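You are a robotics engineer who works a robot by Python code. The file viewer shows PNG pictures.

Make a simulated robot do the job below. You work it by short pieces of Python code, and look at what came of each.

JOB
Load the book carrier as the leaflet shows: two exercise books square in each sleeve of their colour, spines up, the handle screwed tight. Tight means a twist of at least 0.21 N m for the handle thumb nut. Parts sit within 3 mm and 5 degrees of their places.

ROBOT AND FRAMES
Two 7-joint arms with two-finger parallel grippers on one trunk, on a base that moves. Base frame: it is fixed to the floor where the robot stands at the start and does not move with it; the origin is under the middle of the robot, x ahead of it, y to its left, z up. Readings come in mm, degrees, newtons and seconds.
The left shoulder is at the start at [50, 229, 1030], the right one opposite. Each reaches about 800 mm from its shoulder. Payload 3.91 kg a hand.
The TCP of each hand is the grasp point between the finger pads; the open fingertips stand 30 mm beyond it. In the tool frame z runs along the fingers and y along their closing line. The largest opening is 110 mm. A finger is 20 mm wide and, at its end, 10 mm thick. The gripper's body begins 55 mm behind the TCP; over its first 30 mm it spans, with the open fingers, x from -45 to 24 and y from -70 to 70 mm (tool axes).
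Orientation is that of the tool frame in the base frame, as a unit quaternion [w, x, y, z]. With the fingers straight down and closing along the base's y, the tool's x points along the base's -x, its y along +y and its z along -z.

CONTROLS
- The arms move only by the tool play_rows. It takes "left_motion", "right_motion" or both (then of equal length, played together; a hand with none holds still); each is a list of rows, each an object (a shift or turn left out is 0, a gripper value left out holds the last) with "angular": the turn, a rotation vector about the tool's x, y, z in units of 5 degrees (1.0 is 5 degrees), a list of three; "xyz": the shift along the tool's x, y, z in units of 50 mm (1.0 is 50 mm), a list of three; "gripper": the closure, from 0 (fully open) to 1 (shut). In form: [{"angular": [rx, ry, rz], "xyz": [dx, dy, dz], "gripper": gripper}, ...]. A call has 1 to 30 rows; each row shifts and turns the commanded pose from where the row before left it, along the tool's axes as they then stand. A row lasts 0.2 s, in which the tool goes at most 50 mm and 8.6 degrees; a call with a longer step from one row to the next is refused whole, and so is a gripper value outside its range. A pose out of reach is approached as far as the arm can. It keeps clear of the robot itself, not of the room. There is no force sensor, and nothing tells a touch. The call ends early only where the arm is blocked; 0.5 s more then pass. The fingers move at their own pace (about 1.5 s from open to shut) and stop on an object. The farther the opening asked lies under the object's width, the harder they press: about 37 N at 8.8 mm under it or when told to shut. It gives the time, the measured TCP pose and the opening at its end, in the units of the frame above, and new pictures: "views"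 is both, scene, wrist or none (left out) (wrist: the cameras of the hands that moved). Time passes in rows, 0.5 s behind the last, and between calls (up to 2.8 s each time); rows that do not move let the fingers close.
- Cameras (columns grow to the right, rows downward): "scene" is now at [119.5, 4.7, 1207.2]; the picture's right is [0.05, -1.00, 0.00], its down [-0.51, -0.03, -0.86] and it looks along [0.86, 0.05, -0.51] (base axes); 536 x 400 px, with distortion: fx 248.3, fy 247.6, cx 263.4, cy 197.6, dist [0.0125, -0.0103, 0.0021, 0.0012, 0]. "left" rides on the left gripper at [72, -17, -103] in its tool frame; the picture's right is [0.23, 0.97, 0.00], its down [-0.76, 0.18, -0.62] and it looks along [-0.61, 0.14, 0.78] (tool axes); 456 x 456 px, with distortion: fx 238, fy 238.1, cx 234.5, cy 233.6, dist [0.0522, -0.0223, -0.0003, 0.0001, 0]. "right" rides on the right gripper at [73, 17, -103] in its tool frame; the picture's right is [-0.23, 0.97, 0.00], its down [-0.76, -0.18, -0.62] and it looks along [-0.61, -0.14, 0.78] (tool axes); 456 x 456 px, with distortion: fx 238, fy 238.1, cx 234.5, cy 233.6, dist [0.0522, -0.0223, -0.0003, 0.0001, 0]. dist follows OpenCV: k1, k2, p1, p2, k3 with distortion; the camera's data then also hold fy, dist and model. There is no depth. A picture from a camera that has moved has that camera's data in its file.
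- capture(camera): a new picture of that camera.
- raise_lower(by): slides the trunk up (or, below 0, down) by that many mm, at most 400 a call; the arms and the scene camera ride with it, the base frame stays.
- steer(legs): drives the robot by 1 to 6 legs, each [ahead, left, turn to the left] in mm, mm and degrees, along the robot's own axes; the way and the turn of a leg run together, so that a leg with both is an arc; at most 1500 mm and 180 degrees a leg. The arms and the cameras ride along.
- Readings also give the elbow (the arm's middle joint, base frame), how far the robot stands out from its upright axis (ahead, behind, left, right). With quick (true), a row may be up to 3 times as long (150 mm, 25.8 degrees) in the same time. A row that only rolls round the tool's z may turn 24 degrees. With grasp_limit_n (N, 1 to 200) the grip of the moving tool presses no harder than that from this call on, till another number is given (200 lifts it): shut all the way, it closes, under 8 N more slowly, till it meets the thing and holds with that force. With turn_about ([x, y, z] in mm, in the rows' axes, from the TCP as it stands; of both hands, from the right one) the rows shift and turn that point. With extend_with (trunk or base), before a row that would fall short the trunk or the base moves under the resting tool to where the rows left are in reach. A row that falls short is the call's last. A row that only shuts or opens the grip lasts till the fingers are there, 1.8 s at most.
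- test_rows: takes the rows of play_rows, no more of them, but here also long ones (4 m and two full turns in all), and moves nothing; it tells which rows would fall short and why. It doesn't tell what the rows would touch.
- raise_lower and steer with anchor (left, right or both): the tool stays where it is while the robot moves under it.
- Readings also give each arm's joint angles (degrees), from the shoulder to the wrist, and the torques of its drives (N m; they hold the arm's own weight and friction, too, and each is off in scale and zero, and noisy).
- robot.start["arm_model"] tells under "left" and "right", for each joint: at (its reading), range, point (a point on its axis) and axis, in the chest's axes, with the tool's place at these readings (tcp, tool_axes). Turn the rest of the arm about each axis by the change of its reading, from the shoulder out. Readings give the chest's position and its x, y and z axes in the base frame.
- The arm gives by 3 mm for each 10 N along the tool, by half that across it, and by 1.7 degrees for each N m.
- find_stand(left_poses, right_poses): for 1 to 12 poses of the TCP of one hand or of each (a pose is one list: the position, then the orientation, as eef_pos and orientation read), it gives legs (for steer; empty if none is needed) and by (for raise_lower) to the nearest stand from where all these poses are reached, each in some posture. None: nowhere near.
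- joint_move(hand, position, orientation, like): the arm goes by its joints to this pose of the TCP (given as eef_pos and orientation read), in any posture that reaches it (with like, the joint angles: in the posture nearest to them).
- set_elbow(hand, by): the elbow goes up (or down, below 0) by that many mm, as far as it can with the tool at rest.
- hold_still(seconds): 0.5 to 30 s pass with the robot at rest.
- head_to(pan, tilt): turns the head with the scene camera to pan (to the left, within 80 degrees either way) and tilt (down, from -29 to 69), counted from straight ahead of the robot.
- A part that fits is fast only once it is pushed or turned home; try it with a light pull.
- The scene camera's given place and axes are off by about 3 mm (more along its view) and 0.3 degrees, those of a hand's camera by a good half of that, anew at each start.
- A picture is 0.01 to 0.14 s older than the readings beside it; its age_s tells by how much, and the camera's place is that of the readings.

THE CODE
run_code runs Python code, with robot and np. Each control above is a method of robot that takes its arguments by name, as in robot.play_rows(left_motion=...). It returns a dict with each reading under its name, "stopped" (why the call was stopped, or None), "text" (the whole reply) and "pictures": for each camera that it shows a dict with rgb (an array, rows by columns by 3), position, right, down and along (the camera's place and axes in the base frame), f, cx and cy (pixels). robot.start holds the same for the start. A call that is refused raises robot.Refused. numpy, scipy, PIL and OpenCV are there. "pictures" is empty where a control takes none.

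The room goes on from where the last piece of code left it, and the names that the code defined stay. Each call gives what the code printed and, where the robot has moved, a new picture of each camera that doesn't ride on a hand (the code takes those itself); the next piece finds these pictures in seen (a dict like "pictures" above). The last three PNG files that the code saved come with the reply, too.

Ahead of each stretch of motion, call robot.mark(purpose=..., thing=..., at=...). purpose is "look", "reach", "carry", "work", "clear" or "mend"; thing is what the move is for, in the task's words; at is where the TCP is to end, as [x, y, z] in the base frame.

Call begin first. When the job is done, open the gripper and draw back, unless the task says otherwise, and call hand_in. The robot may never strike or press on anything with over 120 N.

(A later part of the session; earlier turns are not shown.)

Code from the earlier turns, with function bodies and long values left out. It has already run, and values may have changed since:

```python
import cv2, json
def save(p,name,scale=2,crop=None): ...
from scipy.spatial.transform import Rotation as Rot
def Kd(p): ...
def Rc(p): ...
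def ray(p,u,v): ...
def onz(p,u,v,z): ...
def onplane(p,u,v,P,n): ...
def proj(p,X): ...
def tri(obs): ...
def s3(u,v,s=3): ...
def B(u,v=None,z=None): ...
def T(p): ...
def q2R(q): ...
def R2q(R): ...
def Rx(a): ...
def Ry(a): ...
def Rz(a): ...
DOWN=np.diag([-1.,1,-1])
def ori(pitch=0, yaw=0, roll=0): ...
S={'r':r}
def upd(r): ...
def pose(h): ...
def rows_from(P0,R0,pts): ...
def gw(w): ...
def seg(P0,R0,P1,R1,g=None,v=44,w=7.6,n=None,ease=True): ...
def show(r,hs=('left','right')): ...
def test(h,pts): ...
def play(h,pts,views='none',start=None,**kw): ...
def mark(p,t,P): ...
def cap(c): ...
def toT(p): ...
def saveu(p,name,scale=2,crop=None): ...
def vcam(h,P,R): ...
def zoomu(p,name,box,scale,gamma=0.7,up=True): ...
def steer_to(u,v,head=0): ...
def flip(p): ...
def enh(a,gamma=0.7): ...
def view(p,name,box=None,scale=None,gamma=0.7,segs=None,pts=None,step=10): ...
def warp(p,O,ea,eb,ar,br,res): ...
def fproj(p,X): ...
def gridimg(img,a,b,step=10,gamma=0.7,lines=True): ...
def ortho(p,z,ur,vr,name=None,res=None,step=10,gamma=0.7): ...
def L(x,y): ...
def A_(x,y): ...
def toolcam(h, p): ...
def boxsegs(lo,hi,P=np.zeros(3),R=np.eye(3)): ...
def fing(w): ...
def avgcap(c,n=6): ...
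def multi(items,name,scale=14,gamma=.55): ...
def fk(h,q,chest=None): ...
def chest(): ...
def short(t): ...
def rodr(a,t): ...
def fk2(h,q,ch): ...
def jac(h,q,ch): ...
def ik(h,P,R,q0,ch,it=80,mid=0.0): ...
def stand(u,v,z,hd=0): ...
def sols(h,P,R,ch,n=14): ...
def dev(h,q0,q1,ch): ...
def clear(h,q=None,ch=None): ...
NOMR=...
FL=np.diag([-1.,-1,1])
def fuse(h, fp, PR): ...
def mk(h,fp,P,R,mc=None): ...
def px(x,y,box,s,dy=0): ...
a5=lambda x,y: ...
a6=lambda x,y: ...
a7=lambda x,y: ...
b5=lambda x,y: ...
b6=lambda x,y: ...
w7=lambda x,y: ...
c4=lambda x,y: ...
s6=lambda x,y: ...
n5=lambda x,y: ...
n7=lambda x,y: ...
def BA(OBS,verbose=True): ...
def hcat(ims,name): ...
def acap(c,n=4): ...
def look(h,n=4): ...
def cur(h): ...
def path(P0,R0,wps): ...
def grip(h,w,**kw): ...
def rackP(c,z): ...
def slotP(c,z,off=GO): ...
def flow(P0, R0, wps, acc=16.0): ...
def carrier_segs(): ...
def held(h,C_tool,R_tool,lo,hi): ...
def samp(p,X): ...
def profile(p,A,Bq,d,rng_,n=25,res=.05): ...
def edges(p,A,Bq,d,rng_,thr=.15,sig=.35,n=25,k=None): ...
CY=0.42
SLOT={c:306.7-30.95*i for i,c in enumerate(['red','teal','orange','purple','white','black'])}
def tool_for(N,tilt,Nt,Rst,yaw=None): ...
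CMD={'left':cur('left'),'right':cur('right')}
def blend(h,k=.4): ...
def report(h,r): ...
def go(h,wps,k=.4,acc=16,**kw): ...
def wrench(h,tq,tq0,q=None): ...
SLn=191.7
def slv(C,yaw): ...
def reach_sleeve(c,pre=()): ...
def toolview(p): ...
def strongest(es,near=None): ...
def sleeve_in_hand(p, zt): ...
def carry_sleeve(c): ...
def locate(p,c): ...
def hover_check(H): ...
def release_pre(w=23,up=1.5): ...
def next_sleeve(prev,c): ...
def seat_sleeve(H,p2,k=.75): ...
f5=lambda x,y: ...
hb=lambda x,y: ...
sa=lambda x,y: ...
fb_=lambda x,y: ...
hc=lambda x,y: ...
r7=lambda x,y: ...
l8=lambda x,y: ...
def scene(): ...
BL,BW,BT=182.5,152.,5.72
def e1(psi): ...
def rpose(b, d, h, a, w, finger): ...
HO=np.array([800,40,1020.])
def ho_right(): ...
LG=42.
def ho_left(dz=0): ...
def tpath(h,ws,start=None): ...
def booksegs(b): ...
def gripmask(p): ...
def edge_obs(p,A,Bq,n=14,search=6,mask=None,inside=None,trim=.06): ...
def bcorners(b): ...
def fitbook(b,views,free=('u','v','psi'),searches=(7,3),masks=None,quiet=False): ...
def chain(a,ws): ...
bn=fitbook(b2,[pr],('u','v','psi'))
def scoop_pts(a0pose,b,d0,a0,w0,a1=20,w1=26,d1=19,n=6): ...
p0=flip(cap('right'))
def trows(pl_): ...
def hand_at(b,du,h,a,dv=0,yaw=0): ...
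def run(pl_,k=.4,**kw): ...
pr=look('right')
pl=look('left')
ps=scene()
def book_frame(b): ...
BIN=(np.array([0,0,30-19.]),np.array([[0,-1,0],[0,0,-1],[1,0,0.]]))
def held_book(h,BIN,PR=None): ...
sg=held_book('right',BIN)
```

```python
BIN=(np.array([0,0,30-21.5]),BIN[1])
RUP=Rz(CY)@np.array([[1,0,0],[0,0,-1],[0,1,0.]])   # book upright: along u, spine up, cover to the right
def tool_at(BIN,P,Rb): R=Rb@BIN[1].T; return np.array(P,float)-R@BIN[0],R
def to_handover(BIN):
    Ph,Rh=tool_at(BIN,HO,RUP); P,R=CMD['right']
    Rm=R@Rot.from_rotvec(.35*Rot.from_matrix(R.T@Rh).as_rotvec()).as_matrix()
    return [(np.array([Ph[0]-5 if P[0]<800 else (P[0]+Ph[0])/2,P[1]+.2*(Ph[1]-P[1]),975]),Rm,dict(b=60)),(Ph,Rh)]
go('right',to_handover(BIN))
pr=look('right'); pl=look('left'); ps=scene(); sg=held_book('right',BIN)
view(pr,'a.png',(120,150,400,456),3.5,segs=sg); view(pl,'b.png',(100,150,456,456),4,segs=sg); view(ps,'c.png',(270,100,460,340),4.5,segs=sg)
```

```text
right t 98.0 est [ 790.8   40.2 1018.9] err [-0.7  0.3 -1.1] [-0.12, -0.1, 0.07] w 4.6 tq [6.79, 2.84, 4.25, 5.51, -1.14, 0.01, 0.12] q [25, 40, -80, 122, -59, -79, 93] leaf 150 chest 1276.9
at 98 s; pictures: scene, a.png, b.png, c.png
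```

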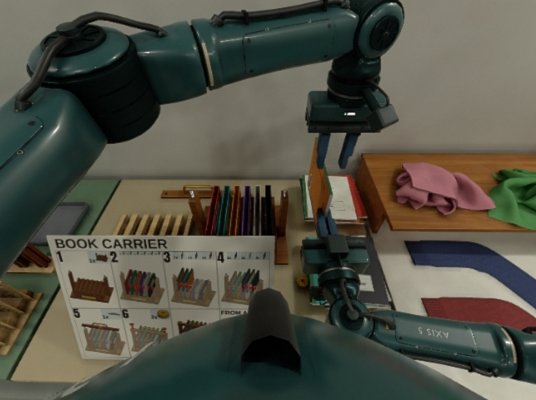

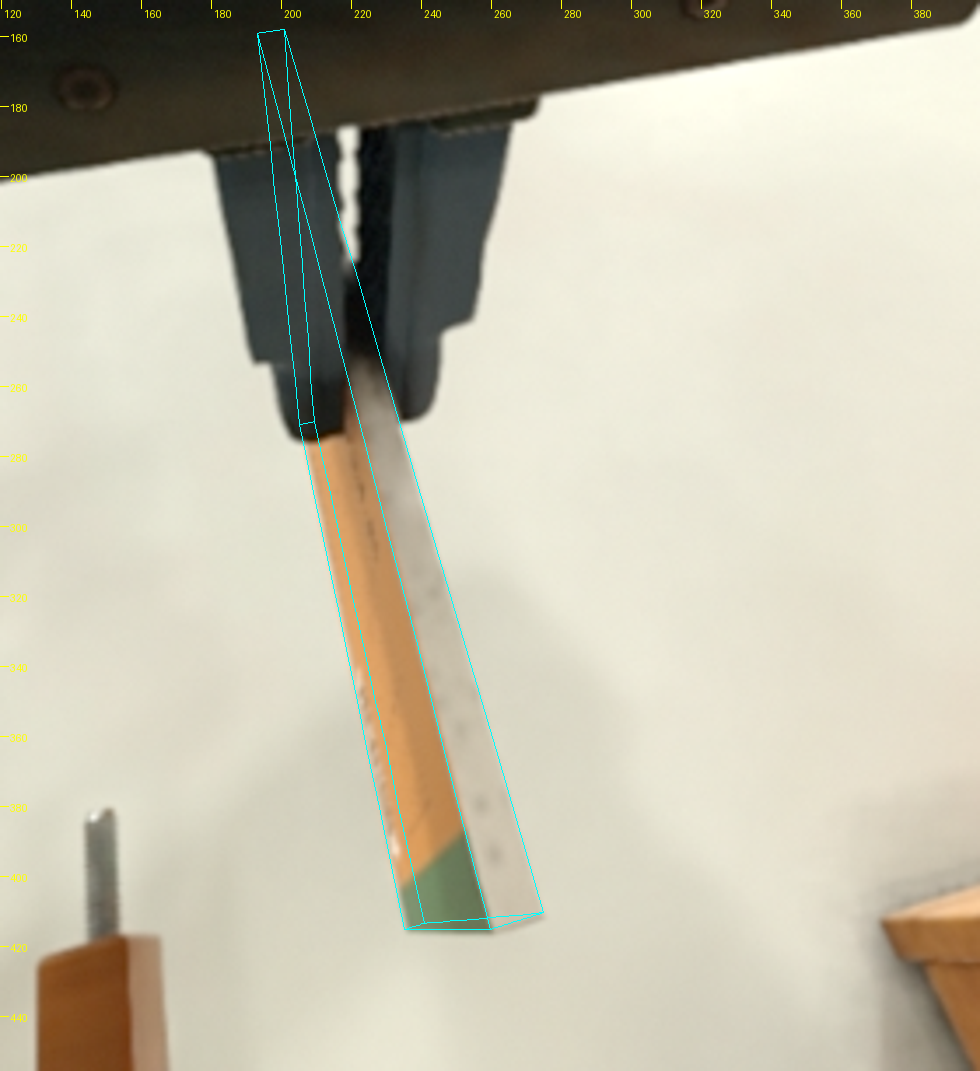

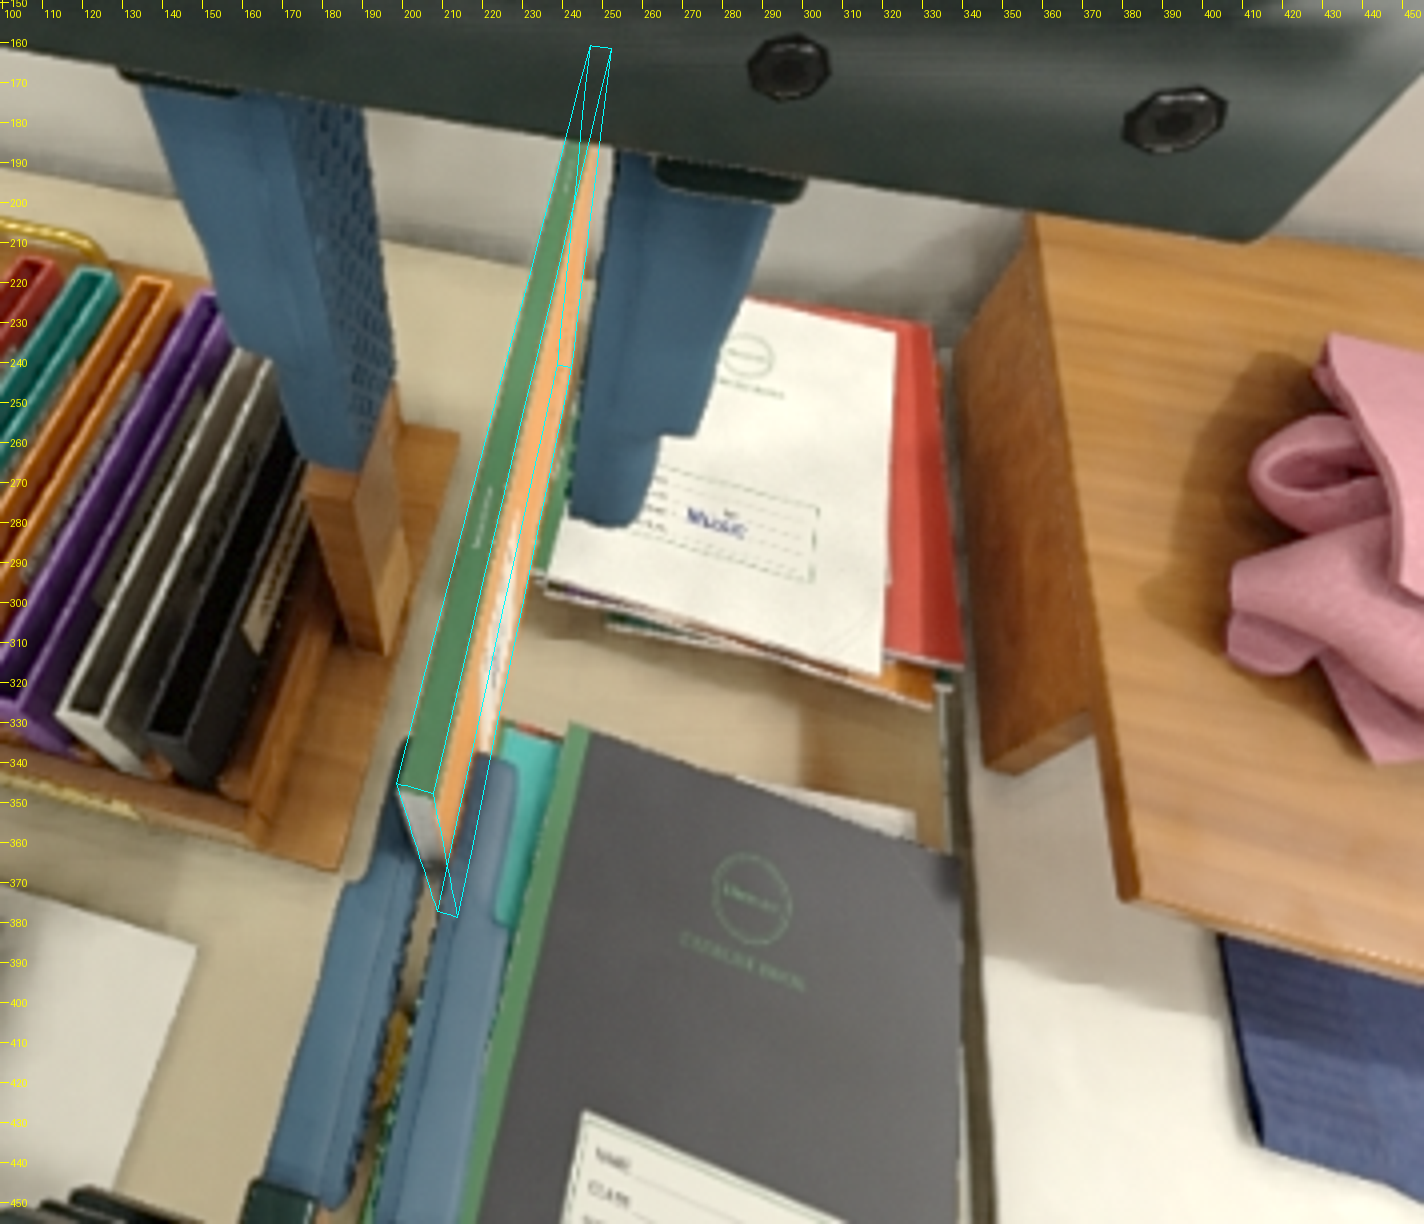

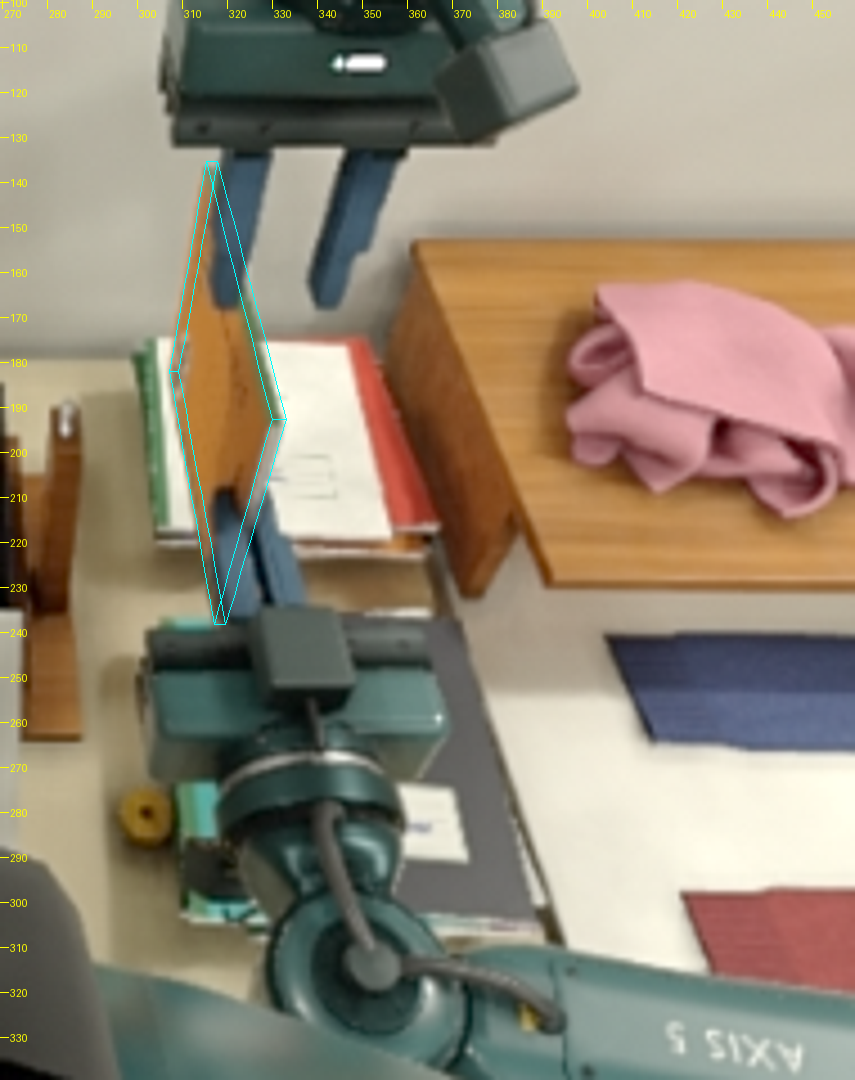

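```python
def book_world(h,BIN): P,R=cur(h); return P+R@BIN[0],R@BIN[1]
def take_over(BIN,c,dv=0.,LD=17.):
    Pb,Rb=book_world('right',BIN); Rl=Rb@RUP.T@ori(0,CY); Pl=Pb+Rb@[LG,BW/2+30-LD,0]+[0,dv,0]
    mark('reach',c+' exercise book',Pl)
    go('left',[(Pl,Rl,dict(v=26))])
    P,R=cur('left'); Pb,Rb=book_world('right',BIN); LIN=[R.T@(Pb-P),R.T@Rb]
    grip('left',0,grasp_limit_n=32)
    grip('right',30)
    a=np.degrees(np.arctan2(LIN[1][2,0],-LIN[1][0,0])); print('book in left hand',LIN[0],'turn',round(a,2))
    LIN[0][1]=0; LIN[1]=Ry(a)@DOWN@Rz(-CY)@RUP
    return LIN
LIN=take_over(BIN,'orange')
pl=look('left'); sg=held_book('left',LIN); view(pl,'b.png',(140,230,300,400),7,segs=sg)
c=toolview(pl); zt=LIN[0][2]-BW/2
print(edges(c,[0,-1.5,zt],[0,1.5,zt],[1,0,0],(34,50),sig=.25))
```

```text
left t 99.2 est [ 840.4   41.8 1107.3] err [-0.7  1.  -0.7] [0.18, -0.16, -0.04] w 30.1 tq [12.05, -0.21, 6.15, -1.34, -0.13, 0.08, -0.11] q [94, -9, -92, 63, 95, -89, 72] leaf 255 chest 1276.9
left grip 4.9 t 100.3 None
right grip 29.9 t 101.1 None
book in left hand [41.2 -2.1 87.7] turn 0.31
[(42.35, 84), (44.3, -33)]
at 101 s; pictures: scene, b.png
```

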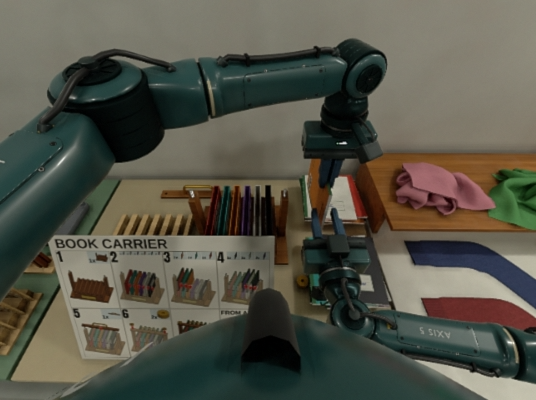

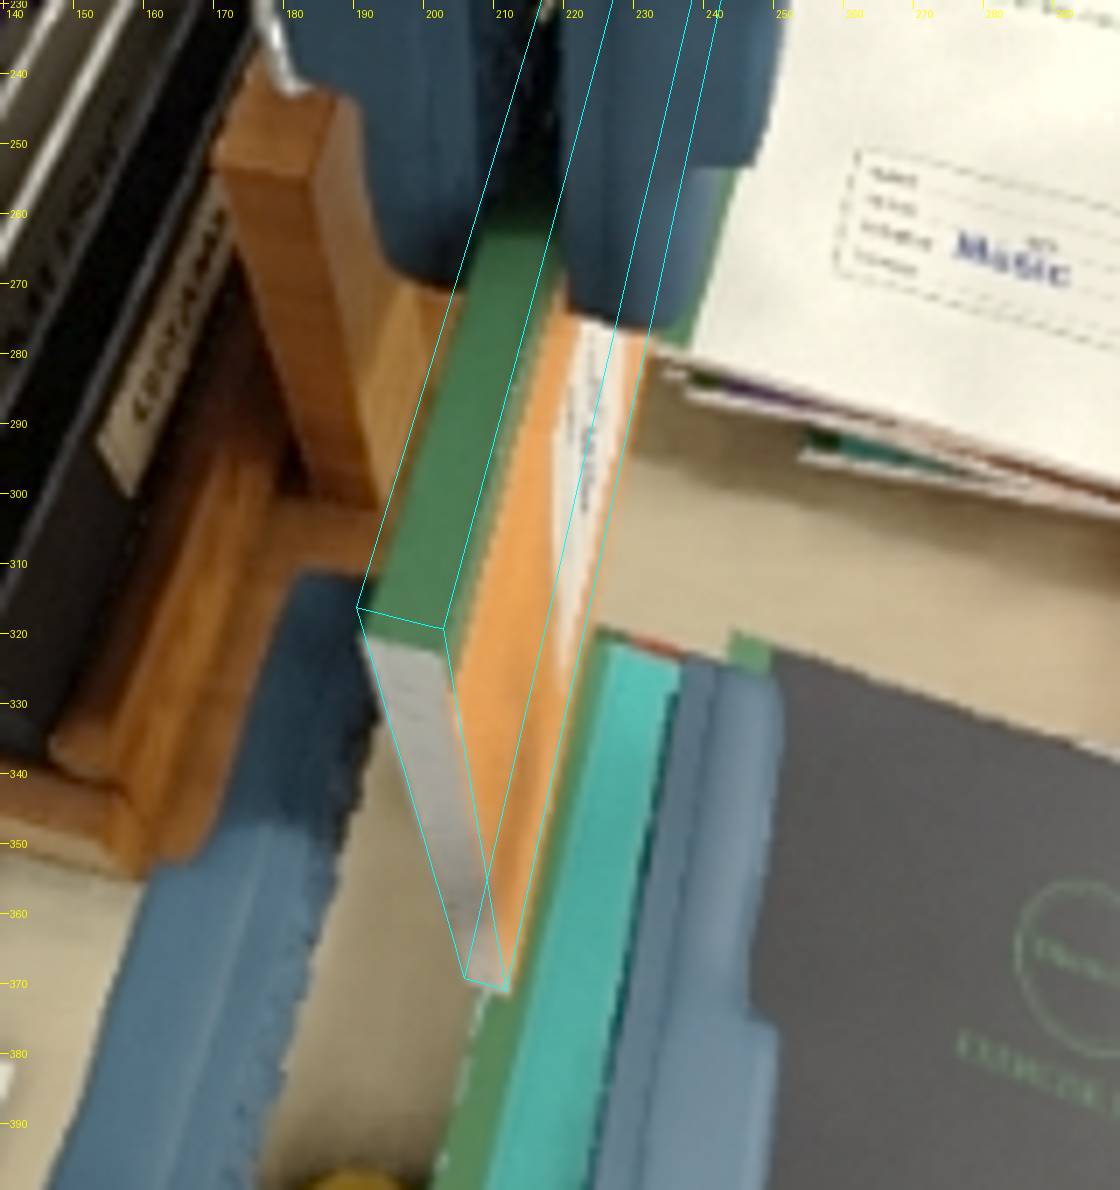

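```python
def boxmask(p,lo,hi,P,R,m):
    import itertools
    X=np.array(list(itertools.product(*zip(lo,hi))),float)@R.T+P
    if ((X-p['position'])@p['along']).min()<5: return m
    cv2.fillConvexPoly(m,cv2.convexHull(np.clip(fproj(p,X),-2000,2000).astype(np.int32)),1); return m
def occl(p,hands=('left','right'),books=()):
    m=np.zeros(p['rgb'].shape[:2],np.uint8)
    for h in hands:
        if p.get('h')==h: m|=gripmask(p).astype(np.uint8); continue
        P,R=cur(h); w=S['r'][h+'_grip_width']/2
        for lo,hi in (([-12,-w-16,-55],[12,w+16,32]),([-28,-66,-125],[28,66,-53]),([-48,-22,-90],[0,22,-53]),([-45,-45,-240],[45,45,-120]),([50,-45,-135],[100,45,-80])): boxmask(p,lo,hi,P,R,m)
        pts=fk2(h,S['r'][h+'_joint angles'],chest())[2]
        for X in np.linspace(pts[3],pts[5],8): boxmask(p,[-45]*3,[45]*3,X,np.eye(3),m)
    for P,R in books: boxmask(p,[-3,-BW/2-3,-6],[BL+3,BW/2+3,6],P,R,m)
    return m>0
def inhand(p,LIN,upd_=True):
    c=toolview(p); zt=LIN[0][2]-BW/2; x0=LIN[0][0]
    et=edges(c,[0,-1.5,zt],[0,1.5,zt],[1,0,0],(x0-5,x0+5),sig=.25); eb=edges(c,[0,-1.3,zt+BW],[0,1.3,zt+BW],[1,0,0],(x0-7,x0+7),sig=.5)
    print('   book corners in hand: model',round(x0,1),'top',et,'bottom',eb); return et,eb
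def set_in(LIN,xt,xb):
    a=np.degrees(np.arctan2(xb-xt,BW)); return [np.array([(xt+xb)/2,0,LIN[0][2]]),Ry(a)@DOWN@Rz(-CY)@RUP]
LIN=set_in(LIN,42.2,41.6); P,R=cur('left'); print(R.T@((P+R@LIN[0]+R@LIN[1]@[0,-BW/2,0])-P))
ps=scene(); hbk=[book_world('left',LIN)]
nb=dict(u=788.4,v=-52.4,psi=-4.36,z=836.0,c='black'); nb=fitbook(nb,[pl,ps],masks=[occl(pl,books=hbk),occl(ps,books=hbk)])
def uN(c): return 825.7+(306-SLOT[c])*.0073+.8+2.6      # inner face of the sleeve's near wall
def vN(c): return SLOT[c]-93*np.sin(np.radians(CY))
def lpose(LIN,u,v,z,tilt=0,lean=0):
    # left hand pose that puts the book's near bottom corner at u,v,z
    Rb=Rz(CY)@Ry(-tilt)@Rx(lean)@Rz(-CY)@RUP; return tool_at(LIN,np.array([u,v,z])+Rb@[0,BW/2,0],Rb)
def carry_wps(LIN,c,v,z,tilt=1.5):
    P,R=CMD['left']; w=lpose(LIN,uN(c)+3,v,z,tilt); zt=lpose(LIN,0,0,996)[0][2]
    return [(np.array([w[0][0],P[1],zt]),R,dict(b=18,v=36)),(np.array([w[0][0],w[0][1],zt]),w[1],dict(b=14)),(w[0],w[1],dict(v=40))]
def drag_hover(b,d=46,a=65,w=70): return rpose(b,d,12,a,w,'up')
def right_return(b,d=46,a=65,w=70):
    P,R=CMD['right']; hv=drag_hover(b,d,a,w)
    return [(P-R@[0,0,8],R,None),(P-R@[0,0,14],R,None)]+flow(P-R@[0,0,14],R,[(hv[0]+[0,0,45],hv[1],dict(b=25,g=gw(w))),(*hv,dict(v=24))])
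pL_=flow(*CMD['left'],carry_wps(LIN,'orange',vN('orange')+.5,906)); pR_=right_return(nb)
print(np.array([p[0] for p in pL_])); print(np.array([p[0] for p in pR_])); print(trows({'left':pL_,'right':pR_}))
```

```text
[ 41.6  -0.  163.7]
book {'u': 788.06, 'v': -53.74, 'psi': -4.33, 'z': 836.0, 'c': 'black'} edges [(7, -0.07), (12, 0.01), (0, 0.0), (0, 0.0)] mad 0.17
[[ 845.4   41.2 1115.8]
 [ 857.3   41.2 1136.5]
 [ 869.8   50.6 1158.3]
 [ 870.5   91.8 1159.5]
 [ 870.5  135.9 1159.5]
 [ 870.5  179.9 1159.5]
 [ 870.5  224.  1159.5]
 [ 870.5  244.9 1140.4]
 [ 870.5  244.9 1103.7]
 [ 870.5  244.9 1079.8]
 [ 870.5  244.9 1070.6]]
[[ 783.2   40.  1019.6]
 [ 777.2   39.9 1019.6]
 [ 776.    38.6 1017.8]
 [ 772.9   35.1 1013.3]
 [ 767.9   29.6 1006. ]
 [ 762.1   23.2  997.6]
 [ 756.4   16.9  989.3]
 [ 750.6   10.5  980.9]
 [ 744.9    4.2  972.6]
 [ 739.1   -2.2  964.2]
 [ 733.4   -8.5  955.9]
 [ 727.7  -14.9  947.5]
 [ 721.9  -21.3  939.2]
 [ 716.2  -27.6  930.8]
 [ 710.4  -34.   922.5]
 [ 704.7  -40.3  914.1]
 [ 700.2  -45.3  905.8]
 [ 698.8  -46.9  890.6]
 [ 698.7  -47.   869.6]
 [ 698.7  -47.   860.4]]
every row is in reach
at 101 s; pictures: scene
```

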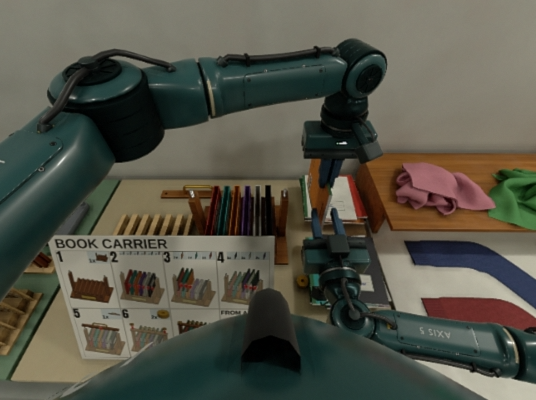

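```python
mark('carry','orange exercise book',lpose(LIN,uN('orange')+2,vN('orange')+3,794)[0])
run({'left':pL_,'right':pR_})
def sleeve_segs(c,dv=0,du=0,z=896):
    C=np.array([825.7+(306-SLOT[c])*.0073+.8+SLn/2+du,SLOT[c]+dv,z]); Rr=Rz(CY)
    return [(C+Rr@[-SLn/2+2.6,s,0],C+Rr@[SLn/2-2.6,s,0]) for s in (-6.3,6.3)]+[(C+Rr@[s,-6.3,0],C+Rr@[s,6.3,0]) for s in (-SLn/2+2.6,SLn/2-2.6)]
def mouth(p,c):
    v=vN(c); u=uN(c)
    ev=edges(p,[u+1.5,0,896],[u+7,0,896],[0,1,0],(v-13,v+13),sig=.3); er=edges(p,[u+15,0,896],[u+40,0,896],[0,1,0],(v-12,v-2),sig=.3); eu=edges(p,[0,v-5,896],[0,v-3,896],[1,0,0],(u-6,u+5),sig=.3)
    print('   mouth (model v %.1f u %.1f): across'%(v,u),ev,'right rim',er,'near wall',eu); return ev,er,eu
pl=look('left'); inhand(pl,LIN); mouth(pl,'orange')
view(pl,'b.png',(150,220,290,400),6.5,segs=held_book('left',LIN)+sleeve_segs('orange'))
view(pl,'c.png',(170,320,250,390),14)
pr=look('right'); nb=fitbook(nb,[pr],('u','v','psi','z')); view(pr,'a.png',(100,150,456,456),3,segs=booksegs(nb))
```

```text
left t 105.6 est [ 871.9  244.8 1070.7] err [ 1.4 -0.1  0.2] [0.17, -0.05, -0.11] w 4.7 tq [13.07, -0.69, 7.48, -1.34, -0.14, 0.05, -0.16] q [91, 25, -94, 88, 90, -86, 64] leaf 229 chest 1275.1
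right t 105.6 est [698.4 -47.8 860.6] err [-0.2 -0.8  0.2] [-0.1, -0.07, 0.07] w 69.8 tq [6.89, 3.81, 3.89, 3.62, -0.31, 0.03, 0.05] q [48, 56, -101, 126, 15, -71, 5] leaf 207 chest 1275.1
   book corners in hand: model 41.9 top [(42.35, 149), (45.5, -50)] bottom [(42.3, -94), (45.65, 69), (48.05, -25)]
   mouth (model v 244.1 u 829.5): across [(233.62, 21), (236.32, 52), (238.57, -57), (242.57, 34), (249.22, -20), (251.82, 25), (253.87, -44)] right rim [(233.72, 17), (236.42, 44), (238.77, -56), (241.62, 33)] near wall [(824.25, 19), (828.65, 26), (831.2, -73)]
book {'u': 788.43, 'v': -53.21, 'psi': -4.62, 'z': 835.09, 'c': 'black'} edges [(13, -0.04), (14, -0.01), (1, 0.15), (11, -0.01)] mad 0.21
at 106 s; pictures: scene, b.png, c.png, a.png
```

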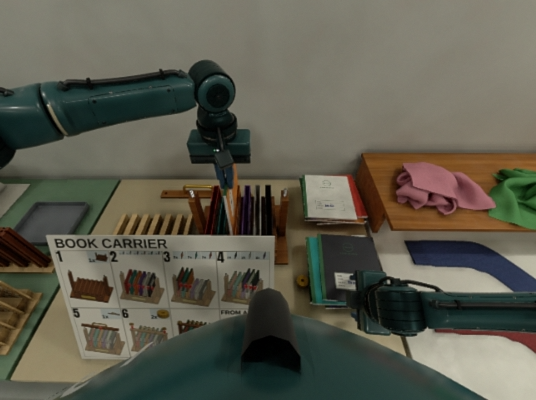

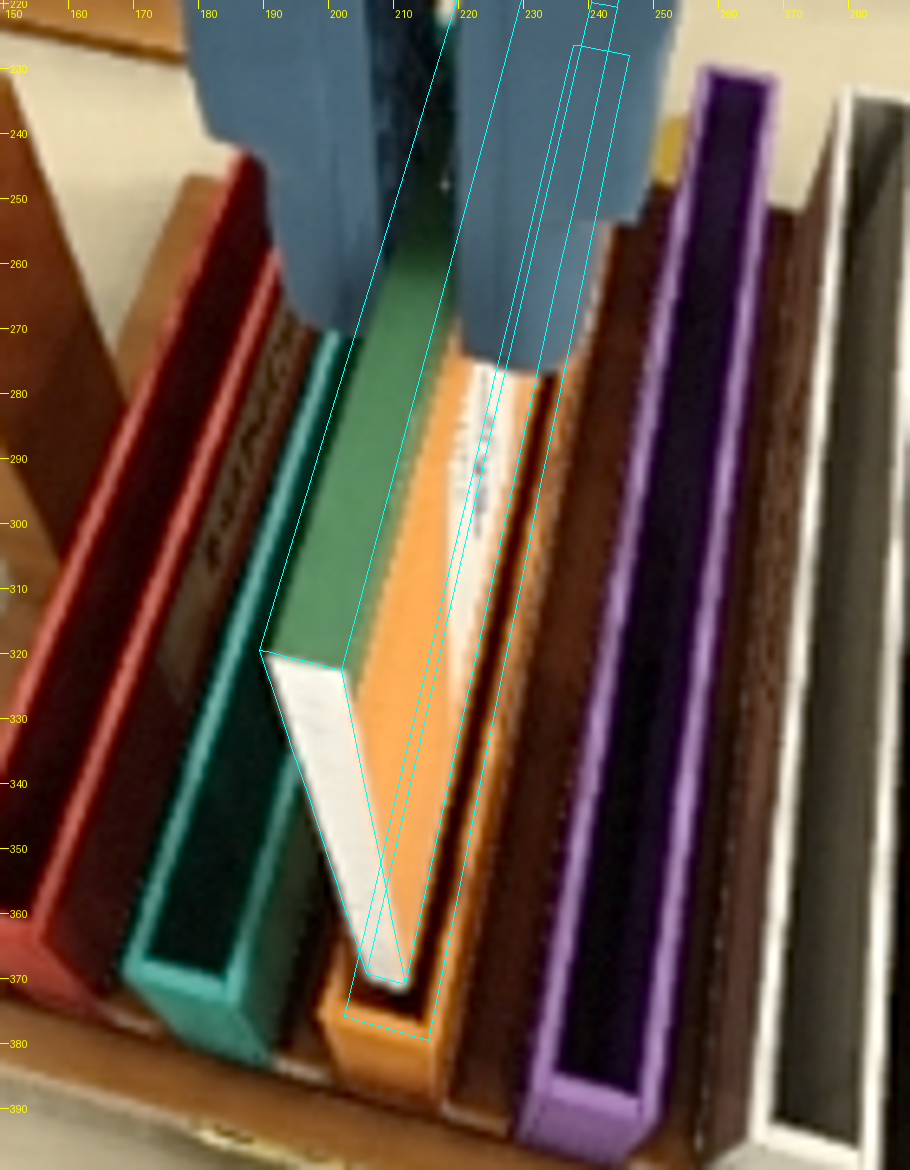

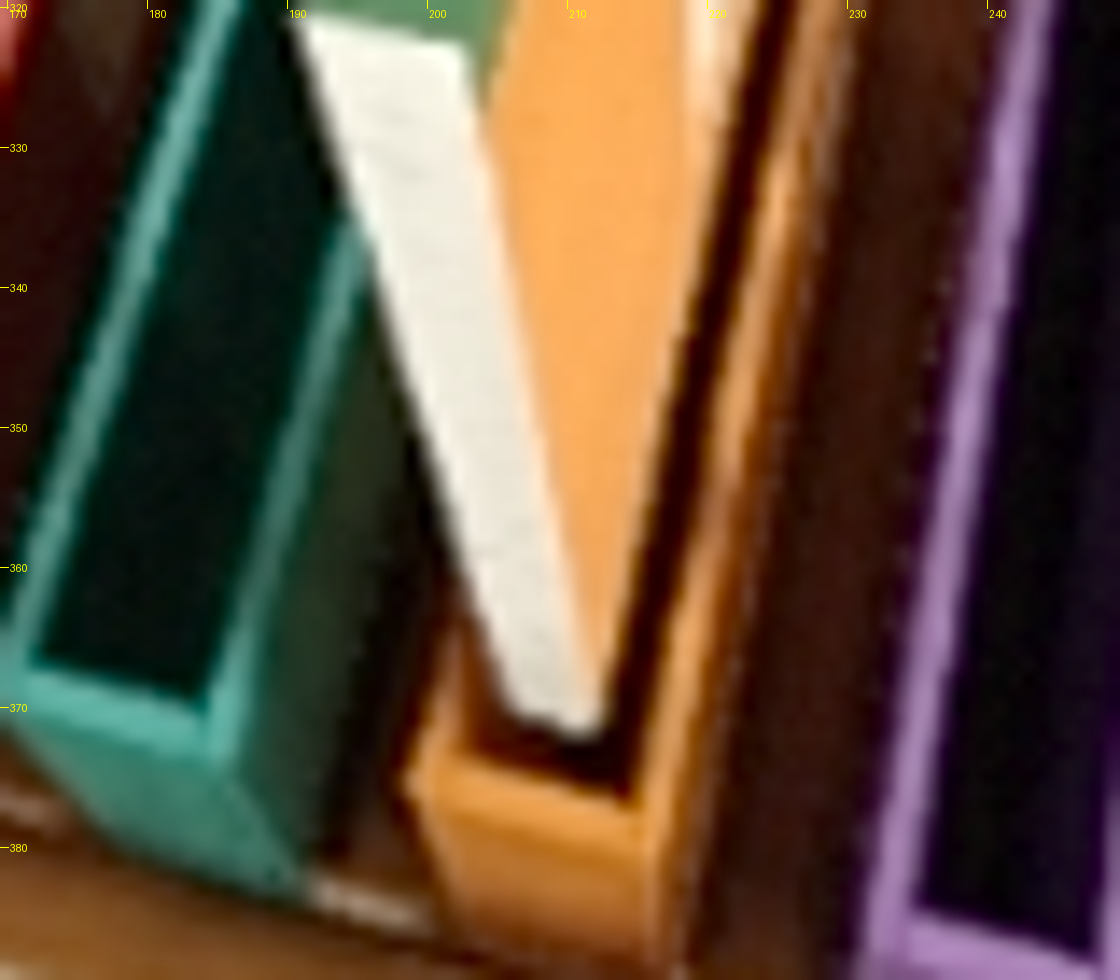

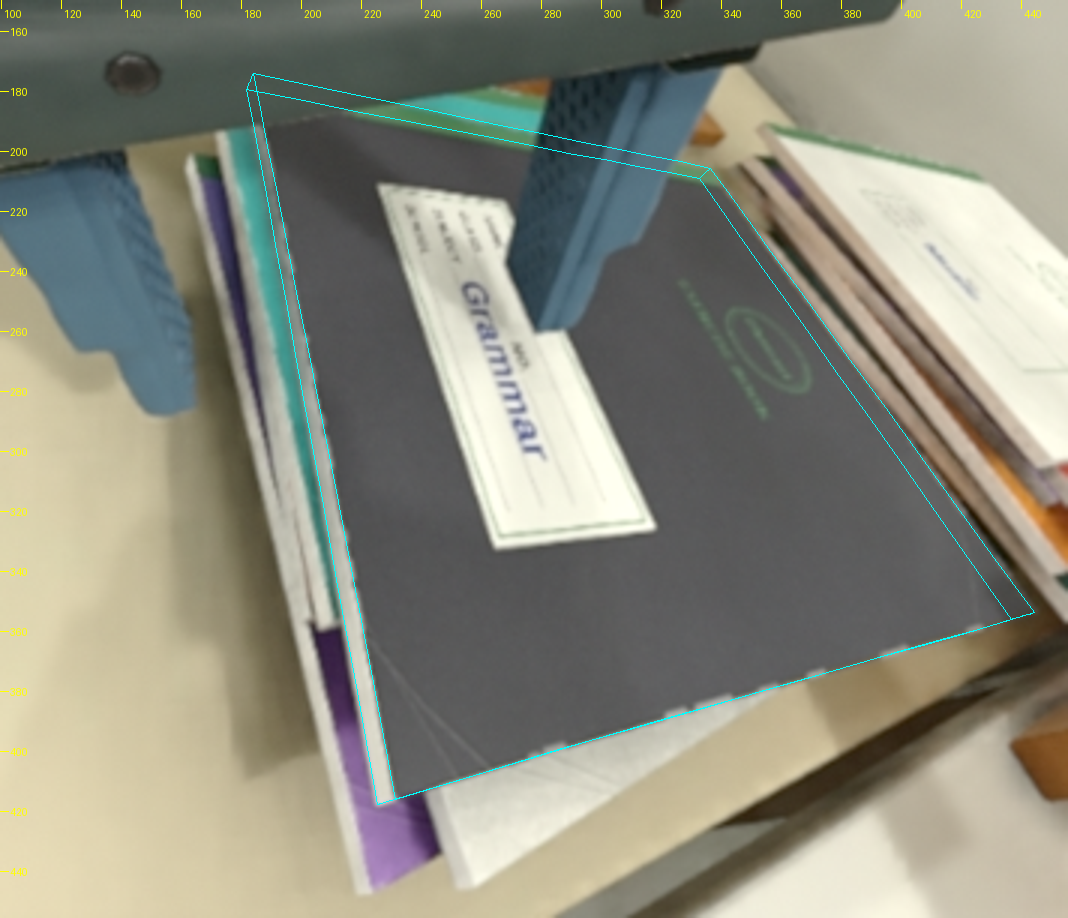

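```python
def shifted(b,d): c=dict(b); c['u']-=d*np.cos(np.radians(b['psi'])); c['v']-=d*np.sin(np.radians(b['psi'])); return c
def drag_pts(b,dist,d=46,a=65,w=70,pen=2):
    return chain(CMD['right'],[(rpose(b,d,2,a,w,'up'),1),(rpose(b,d,-pen,a,w,'up'),1),(rpose(b,d-4,-pen,a,w,'up'),1),(rpose(b,d-dist,-pen,a,w,'up'),3)])
def first_pts(LIN,u,v):
    return chain(CMD['left'],[(lpose(LIN,u+2.8,v,900,1.5),1),(lpose(LIN,u+2.8,v,889,1.5),1),(lpose(LIN,u+1.8,v+.5,880,.5),1),(lpose(LIN,u+2,v+2.6,856,0),1),(lpose(LIN,u+2,v+3.3,802,0),2),(lpose(LIN,u+2,v+3.3,793.2,0),1)])
LIN=set_in(LIN,42.35,42.2)
CMD['left']=(pl['P'],pl['R']); CMD['right']=(pr['P'],pr['R']); nb['z']=835.4
r=run({'left':first_pts(LIN,831.2,245.1),'right':drag_pts(nb,33)},k=0)
pl=look('left'); inhand(pl,LIN); P,R=book_world('left',LIN); print('near bottom',P-R@[0,BW/2,0])
view(pl,'b.png',(150,220,290,400),6.5,segs=held_book('left',LIN)+sleeve_segs('orange'))
pr=look('right'); bn=fitbook(shifted(nb,31),[pr]); view(pr,'a.png',(100,150,456,456),3,segs=booksegs(bn))
```

```text
left t 107.4 est [865.7 245.6 963.3] err [-9.8 -3.1  6.4] [-0.01, -0.14, -0.43] w 5.3 tq [12.9, 1.11, 5.85, -6.13, -3.11, 2.19, -0.16] q [80, 23, -99, 83, 82, -77, 62] leaf 154 chest 1276.5
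right t 107.4 est [664.7 -43.  849.2] err [-1.5  0.4  3.4] [0.07, -0.9, -0.1] w 70.4 tq [3.82, 3.76, 1.57, 3.67, 0.52, 0.09, 0.03] q [44, 55, -104, 128, 8, -73, 10] leaf 217 chest 1276.5
   book corners in hand: model 42.3 top [(39.42, 6), (41.17, 11), (42.82, 32), (45.27, -18)] bottom [(37.52, 13), (46.52, 22), (48.42, 24)]
near bottom [823.8 245.6 799.5]
book {'u': 754.14, 'v': -49.71, 'psi': -4.58, 'z': 835.4, 'c': 'black'} edges [(14, 0.02), (14, -0.23), (1, -0.06), (10, -0.05)] mad 0.15
at 107 s; pictures: scene, b.png, a.png
```

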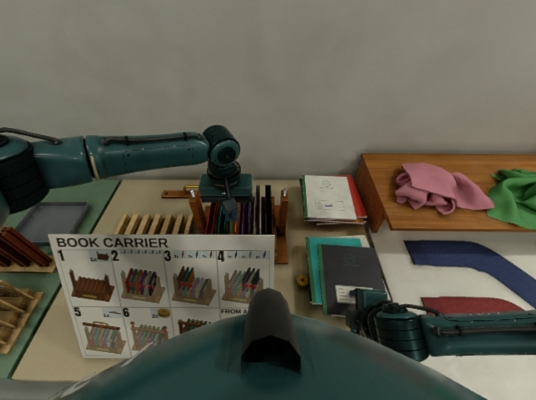

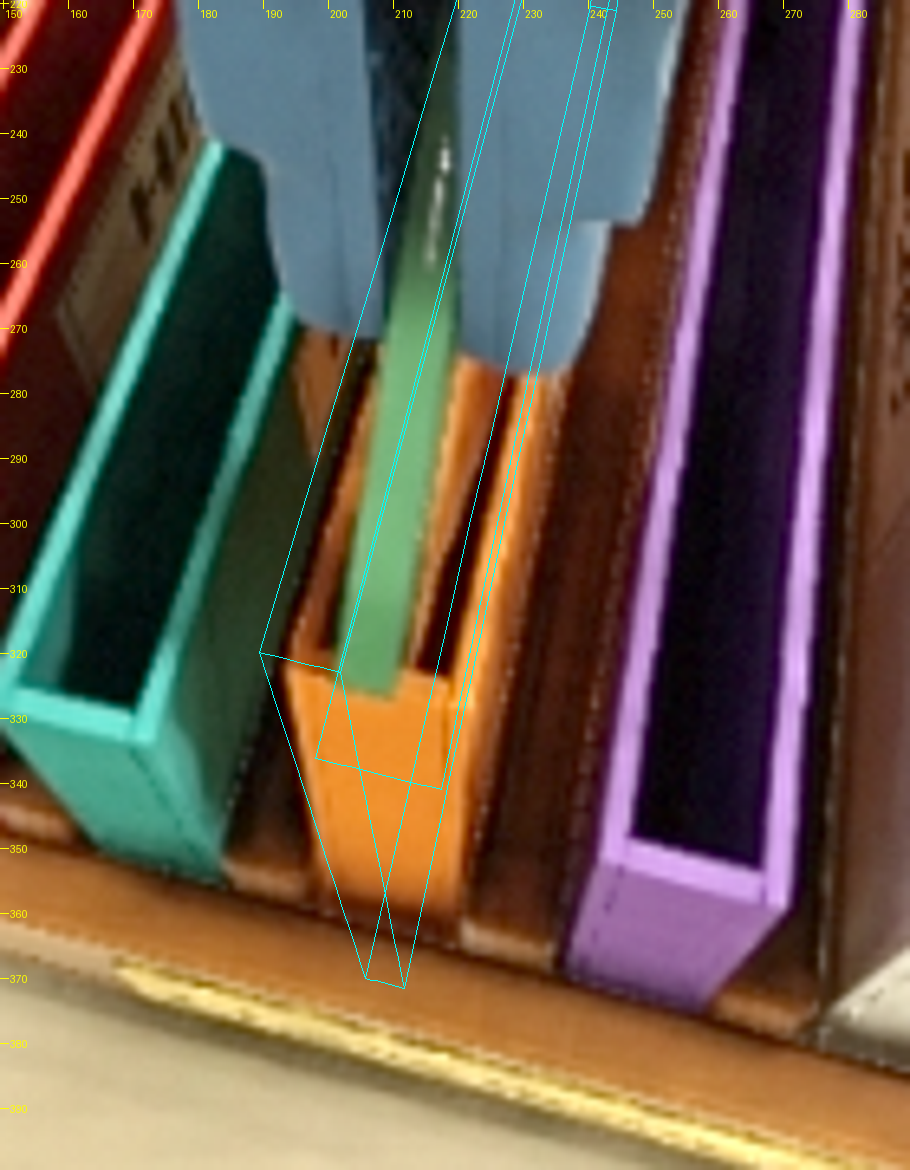

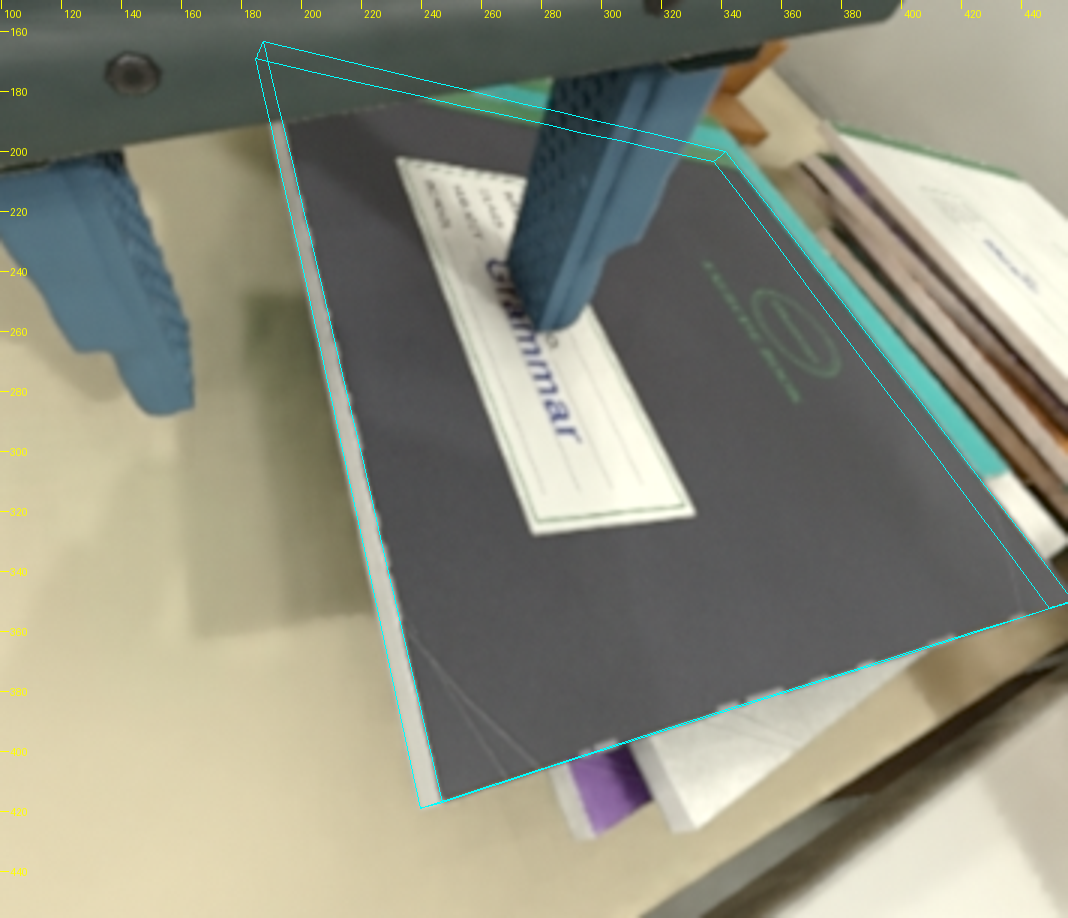

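```python
ps=scene(); view(ps,'c.png',(180,130,300,245),10,segs=sleeve_segs('orange')+sleeve_segs('purple')+held_book('left',LIN))
view(pl,'b.png',(0,140,456,456),3.3,segs=sleeve_segs('purple')+sleeve_segs('teal'))
print(wrench('left',S['r']['left_joint torques'],np.array([13.07, -0.69, 7.48, -1.34, -0.14, 0.05, -0.16])))
c=toolview(pl)
b65=lambda x,y:px(x,y,(150,220),6.5)
for q in [(337,690),(397,698)]: print([onplane(c,*b65(*q),[0,y,0],[0,1,0]) for y in (2.86,-2.86)])
for q in [(288,668),(465,690)]: print([onz(pl,*b65(*q),z) for z in (896,905,915)])
view(pl,'a.png',(170,280,250,380),11)
```

```text
[-16.9   1.8  14.3   0.1   0.5   0. ]
[array([32.9,  2.9, 54.7]), array([43.3, -2.9, 12.3])]
[array([ 18.1,   2.9, 111.8]), array([32.6, -2.9, 53.5])]
[array([836.9, 255.6, 896. ]), array([834.6, 254. , 905. ]), array([832.1, 252.4, 915. ])]
[array([838.9, 237.6, 896. ]), array([836.5, 237.1, 905. ]), array([833.9, 236.5, 915. ])]
at 107 s; pictures: c.png, b.png, a.png
```

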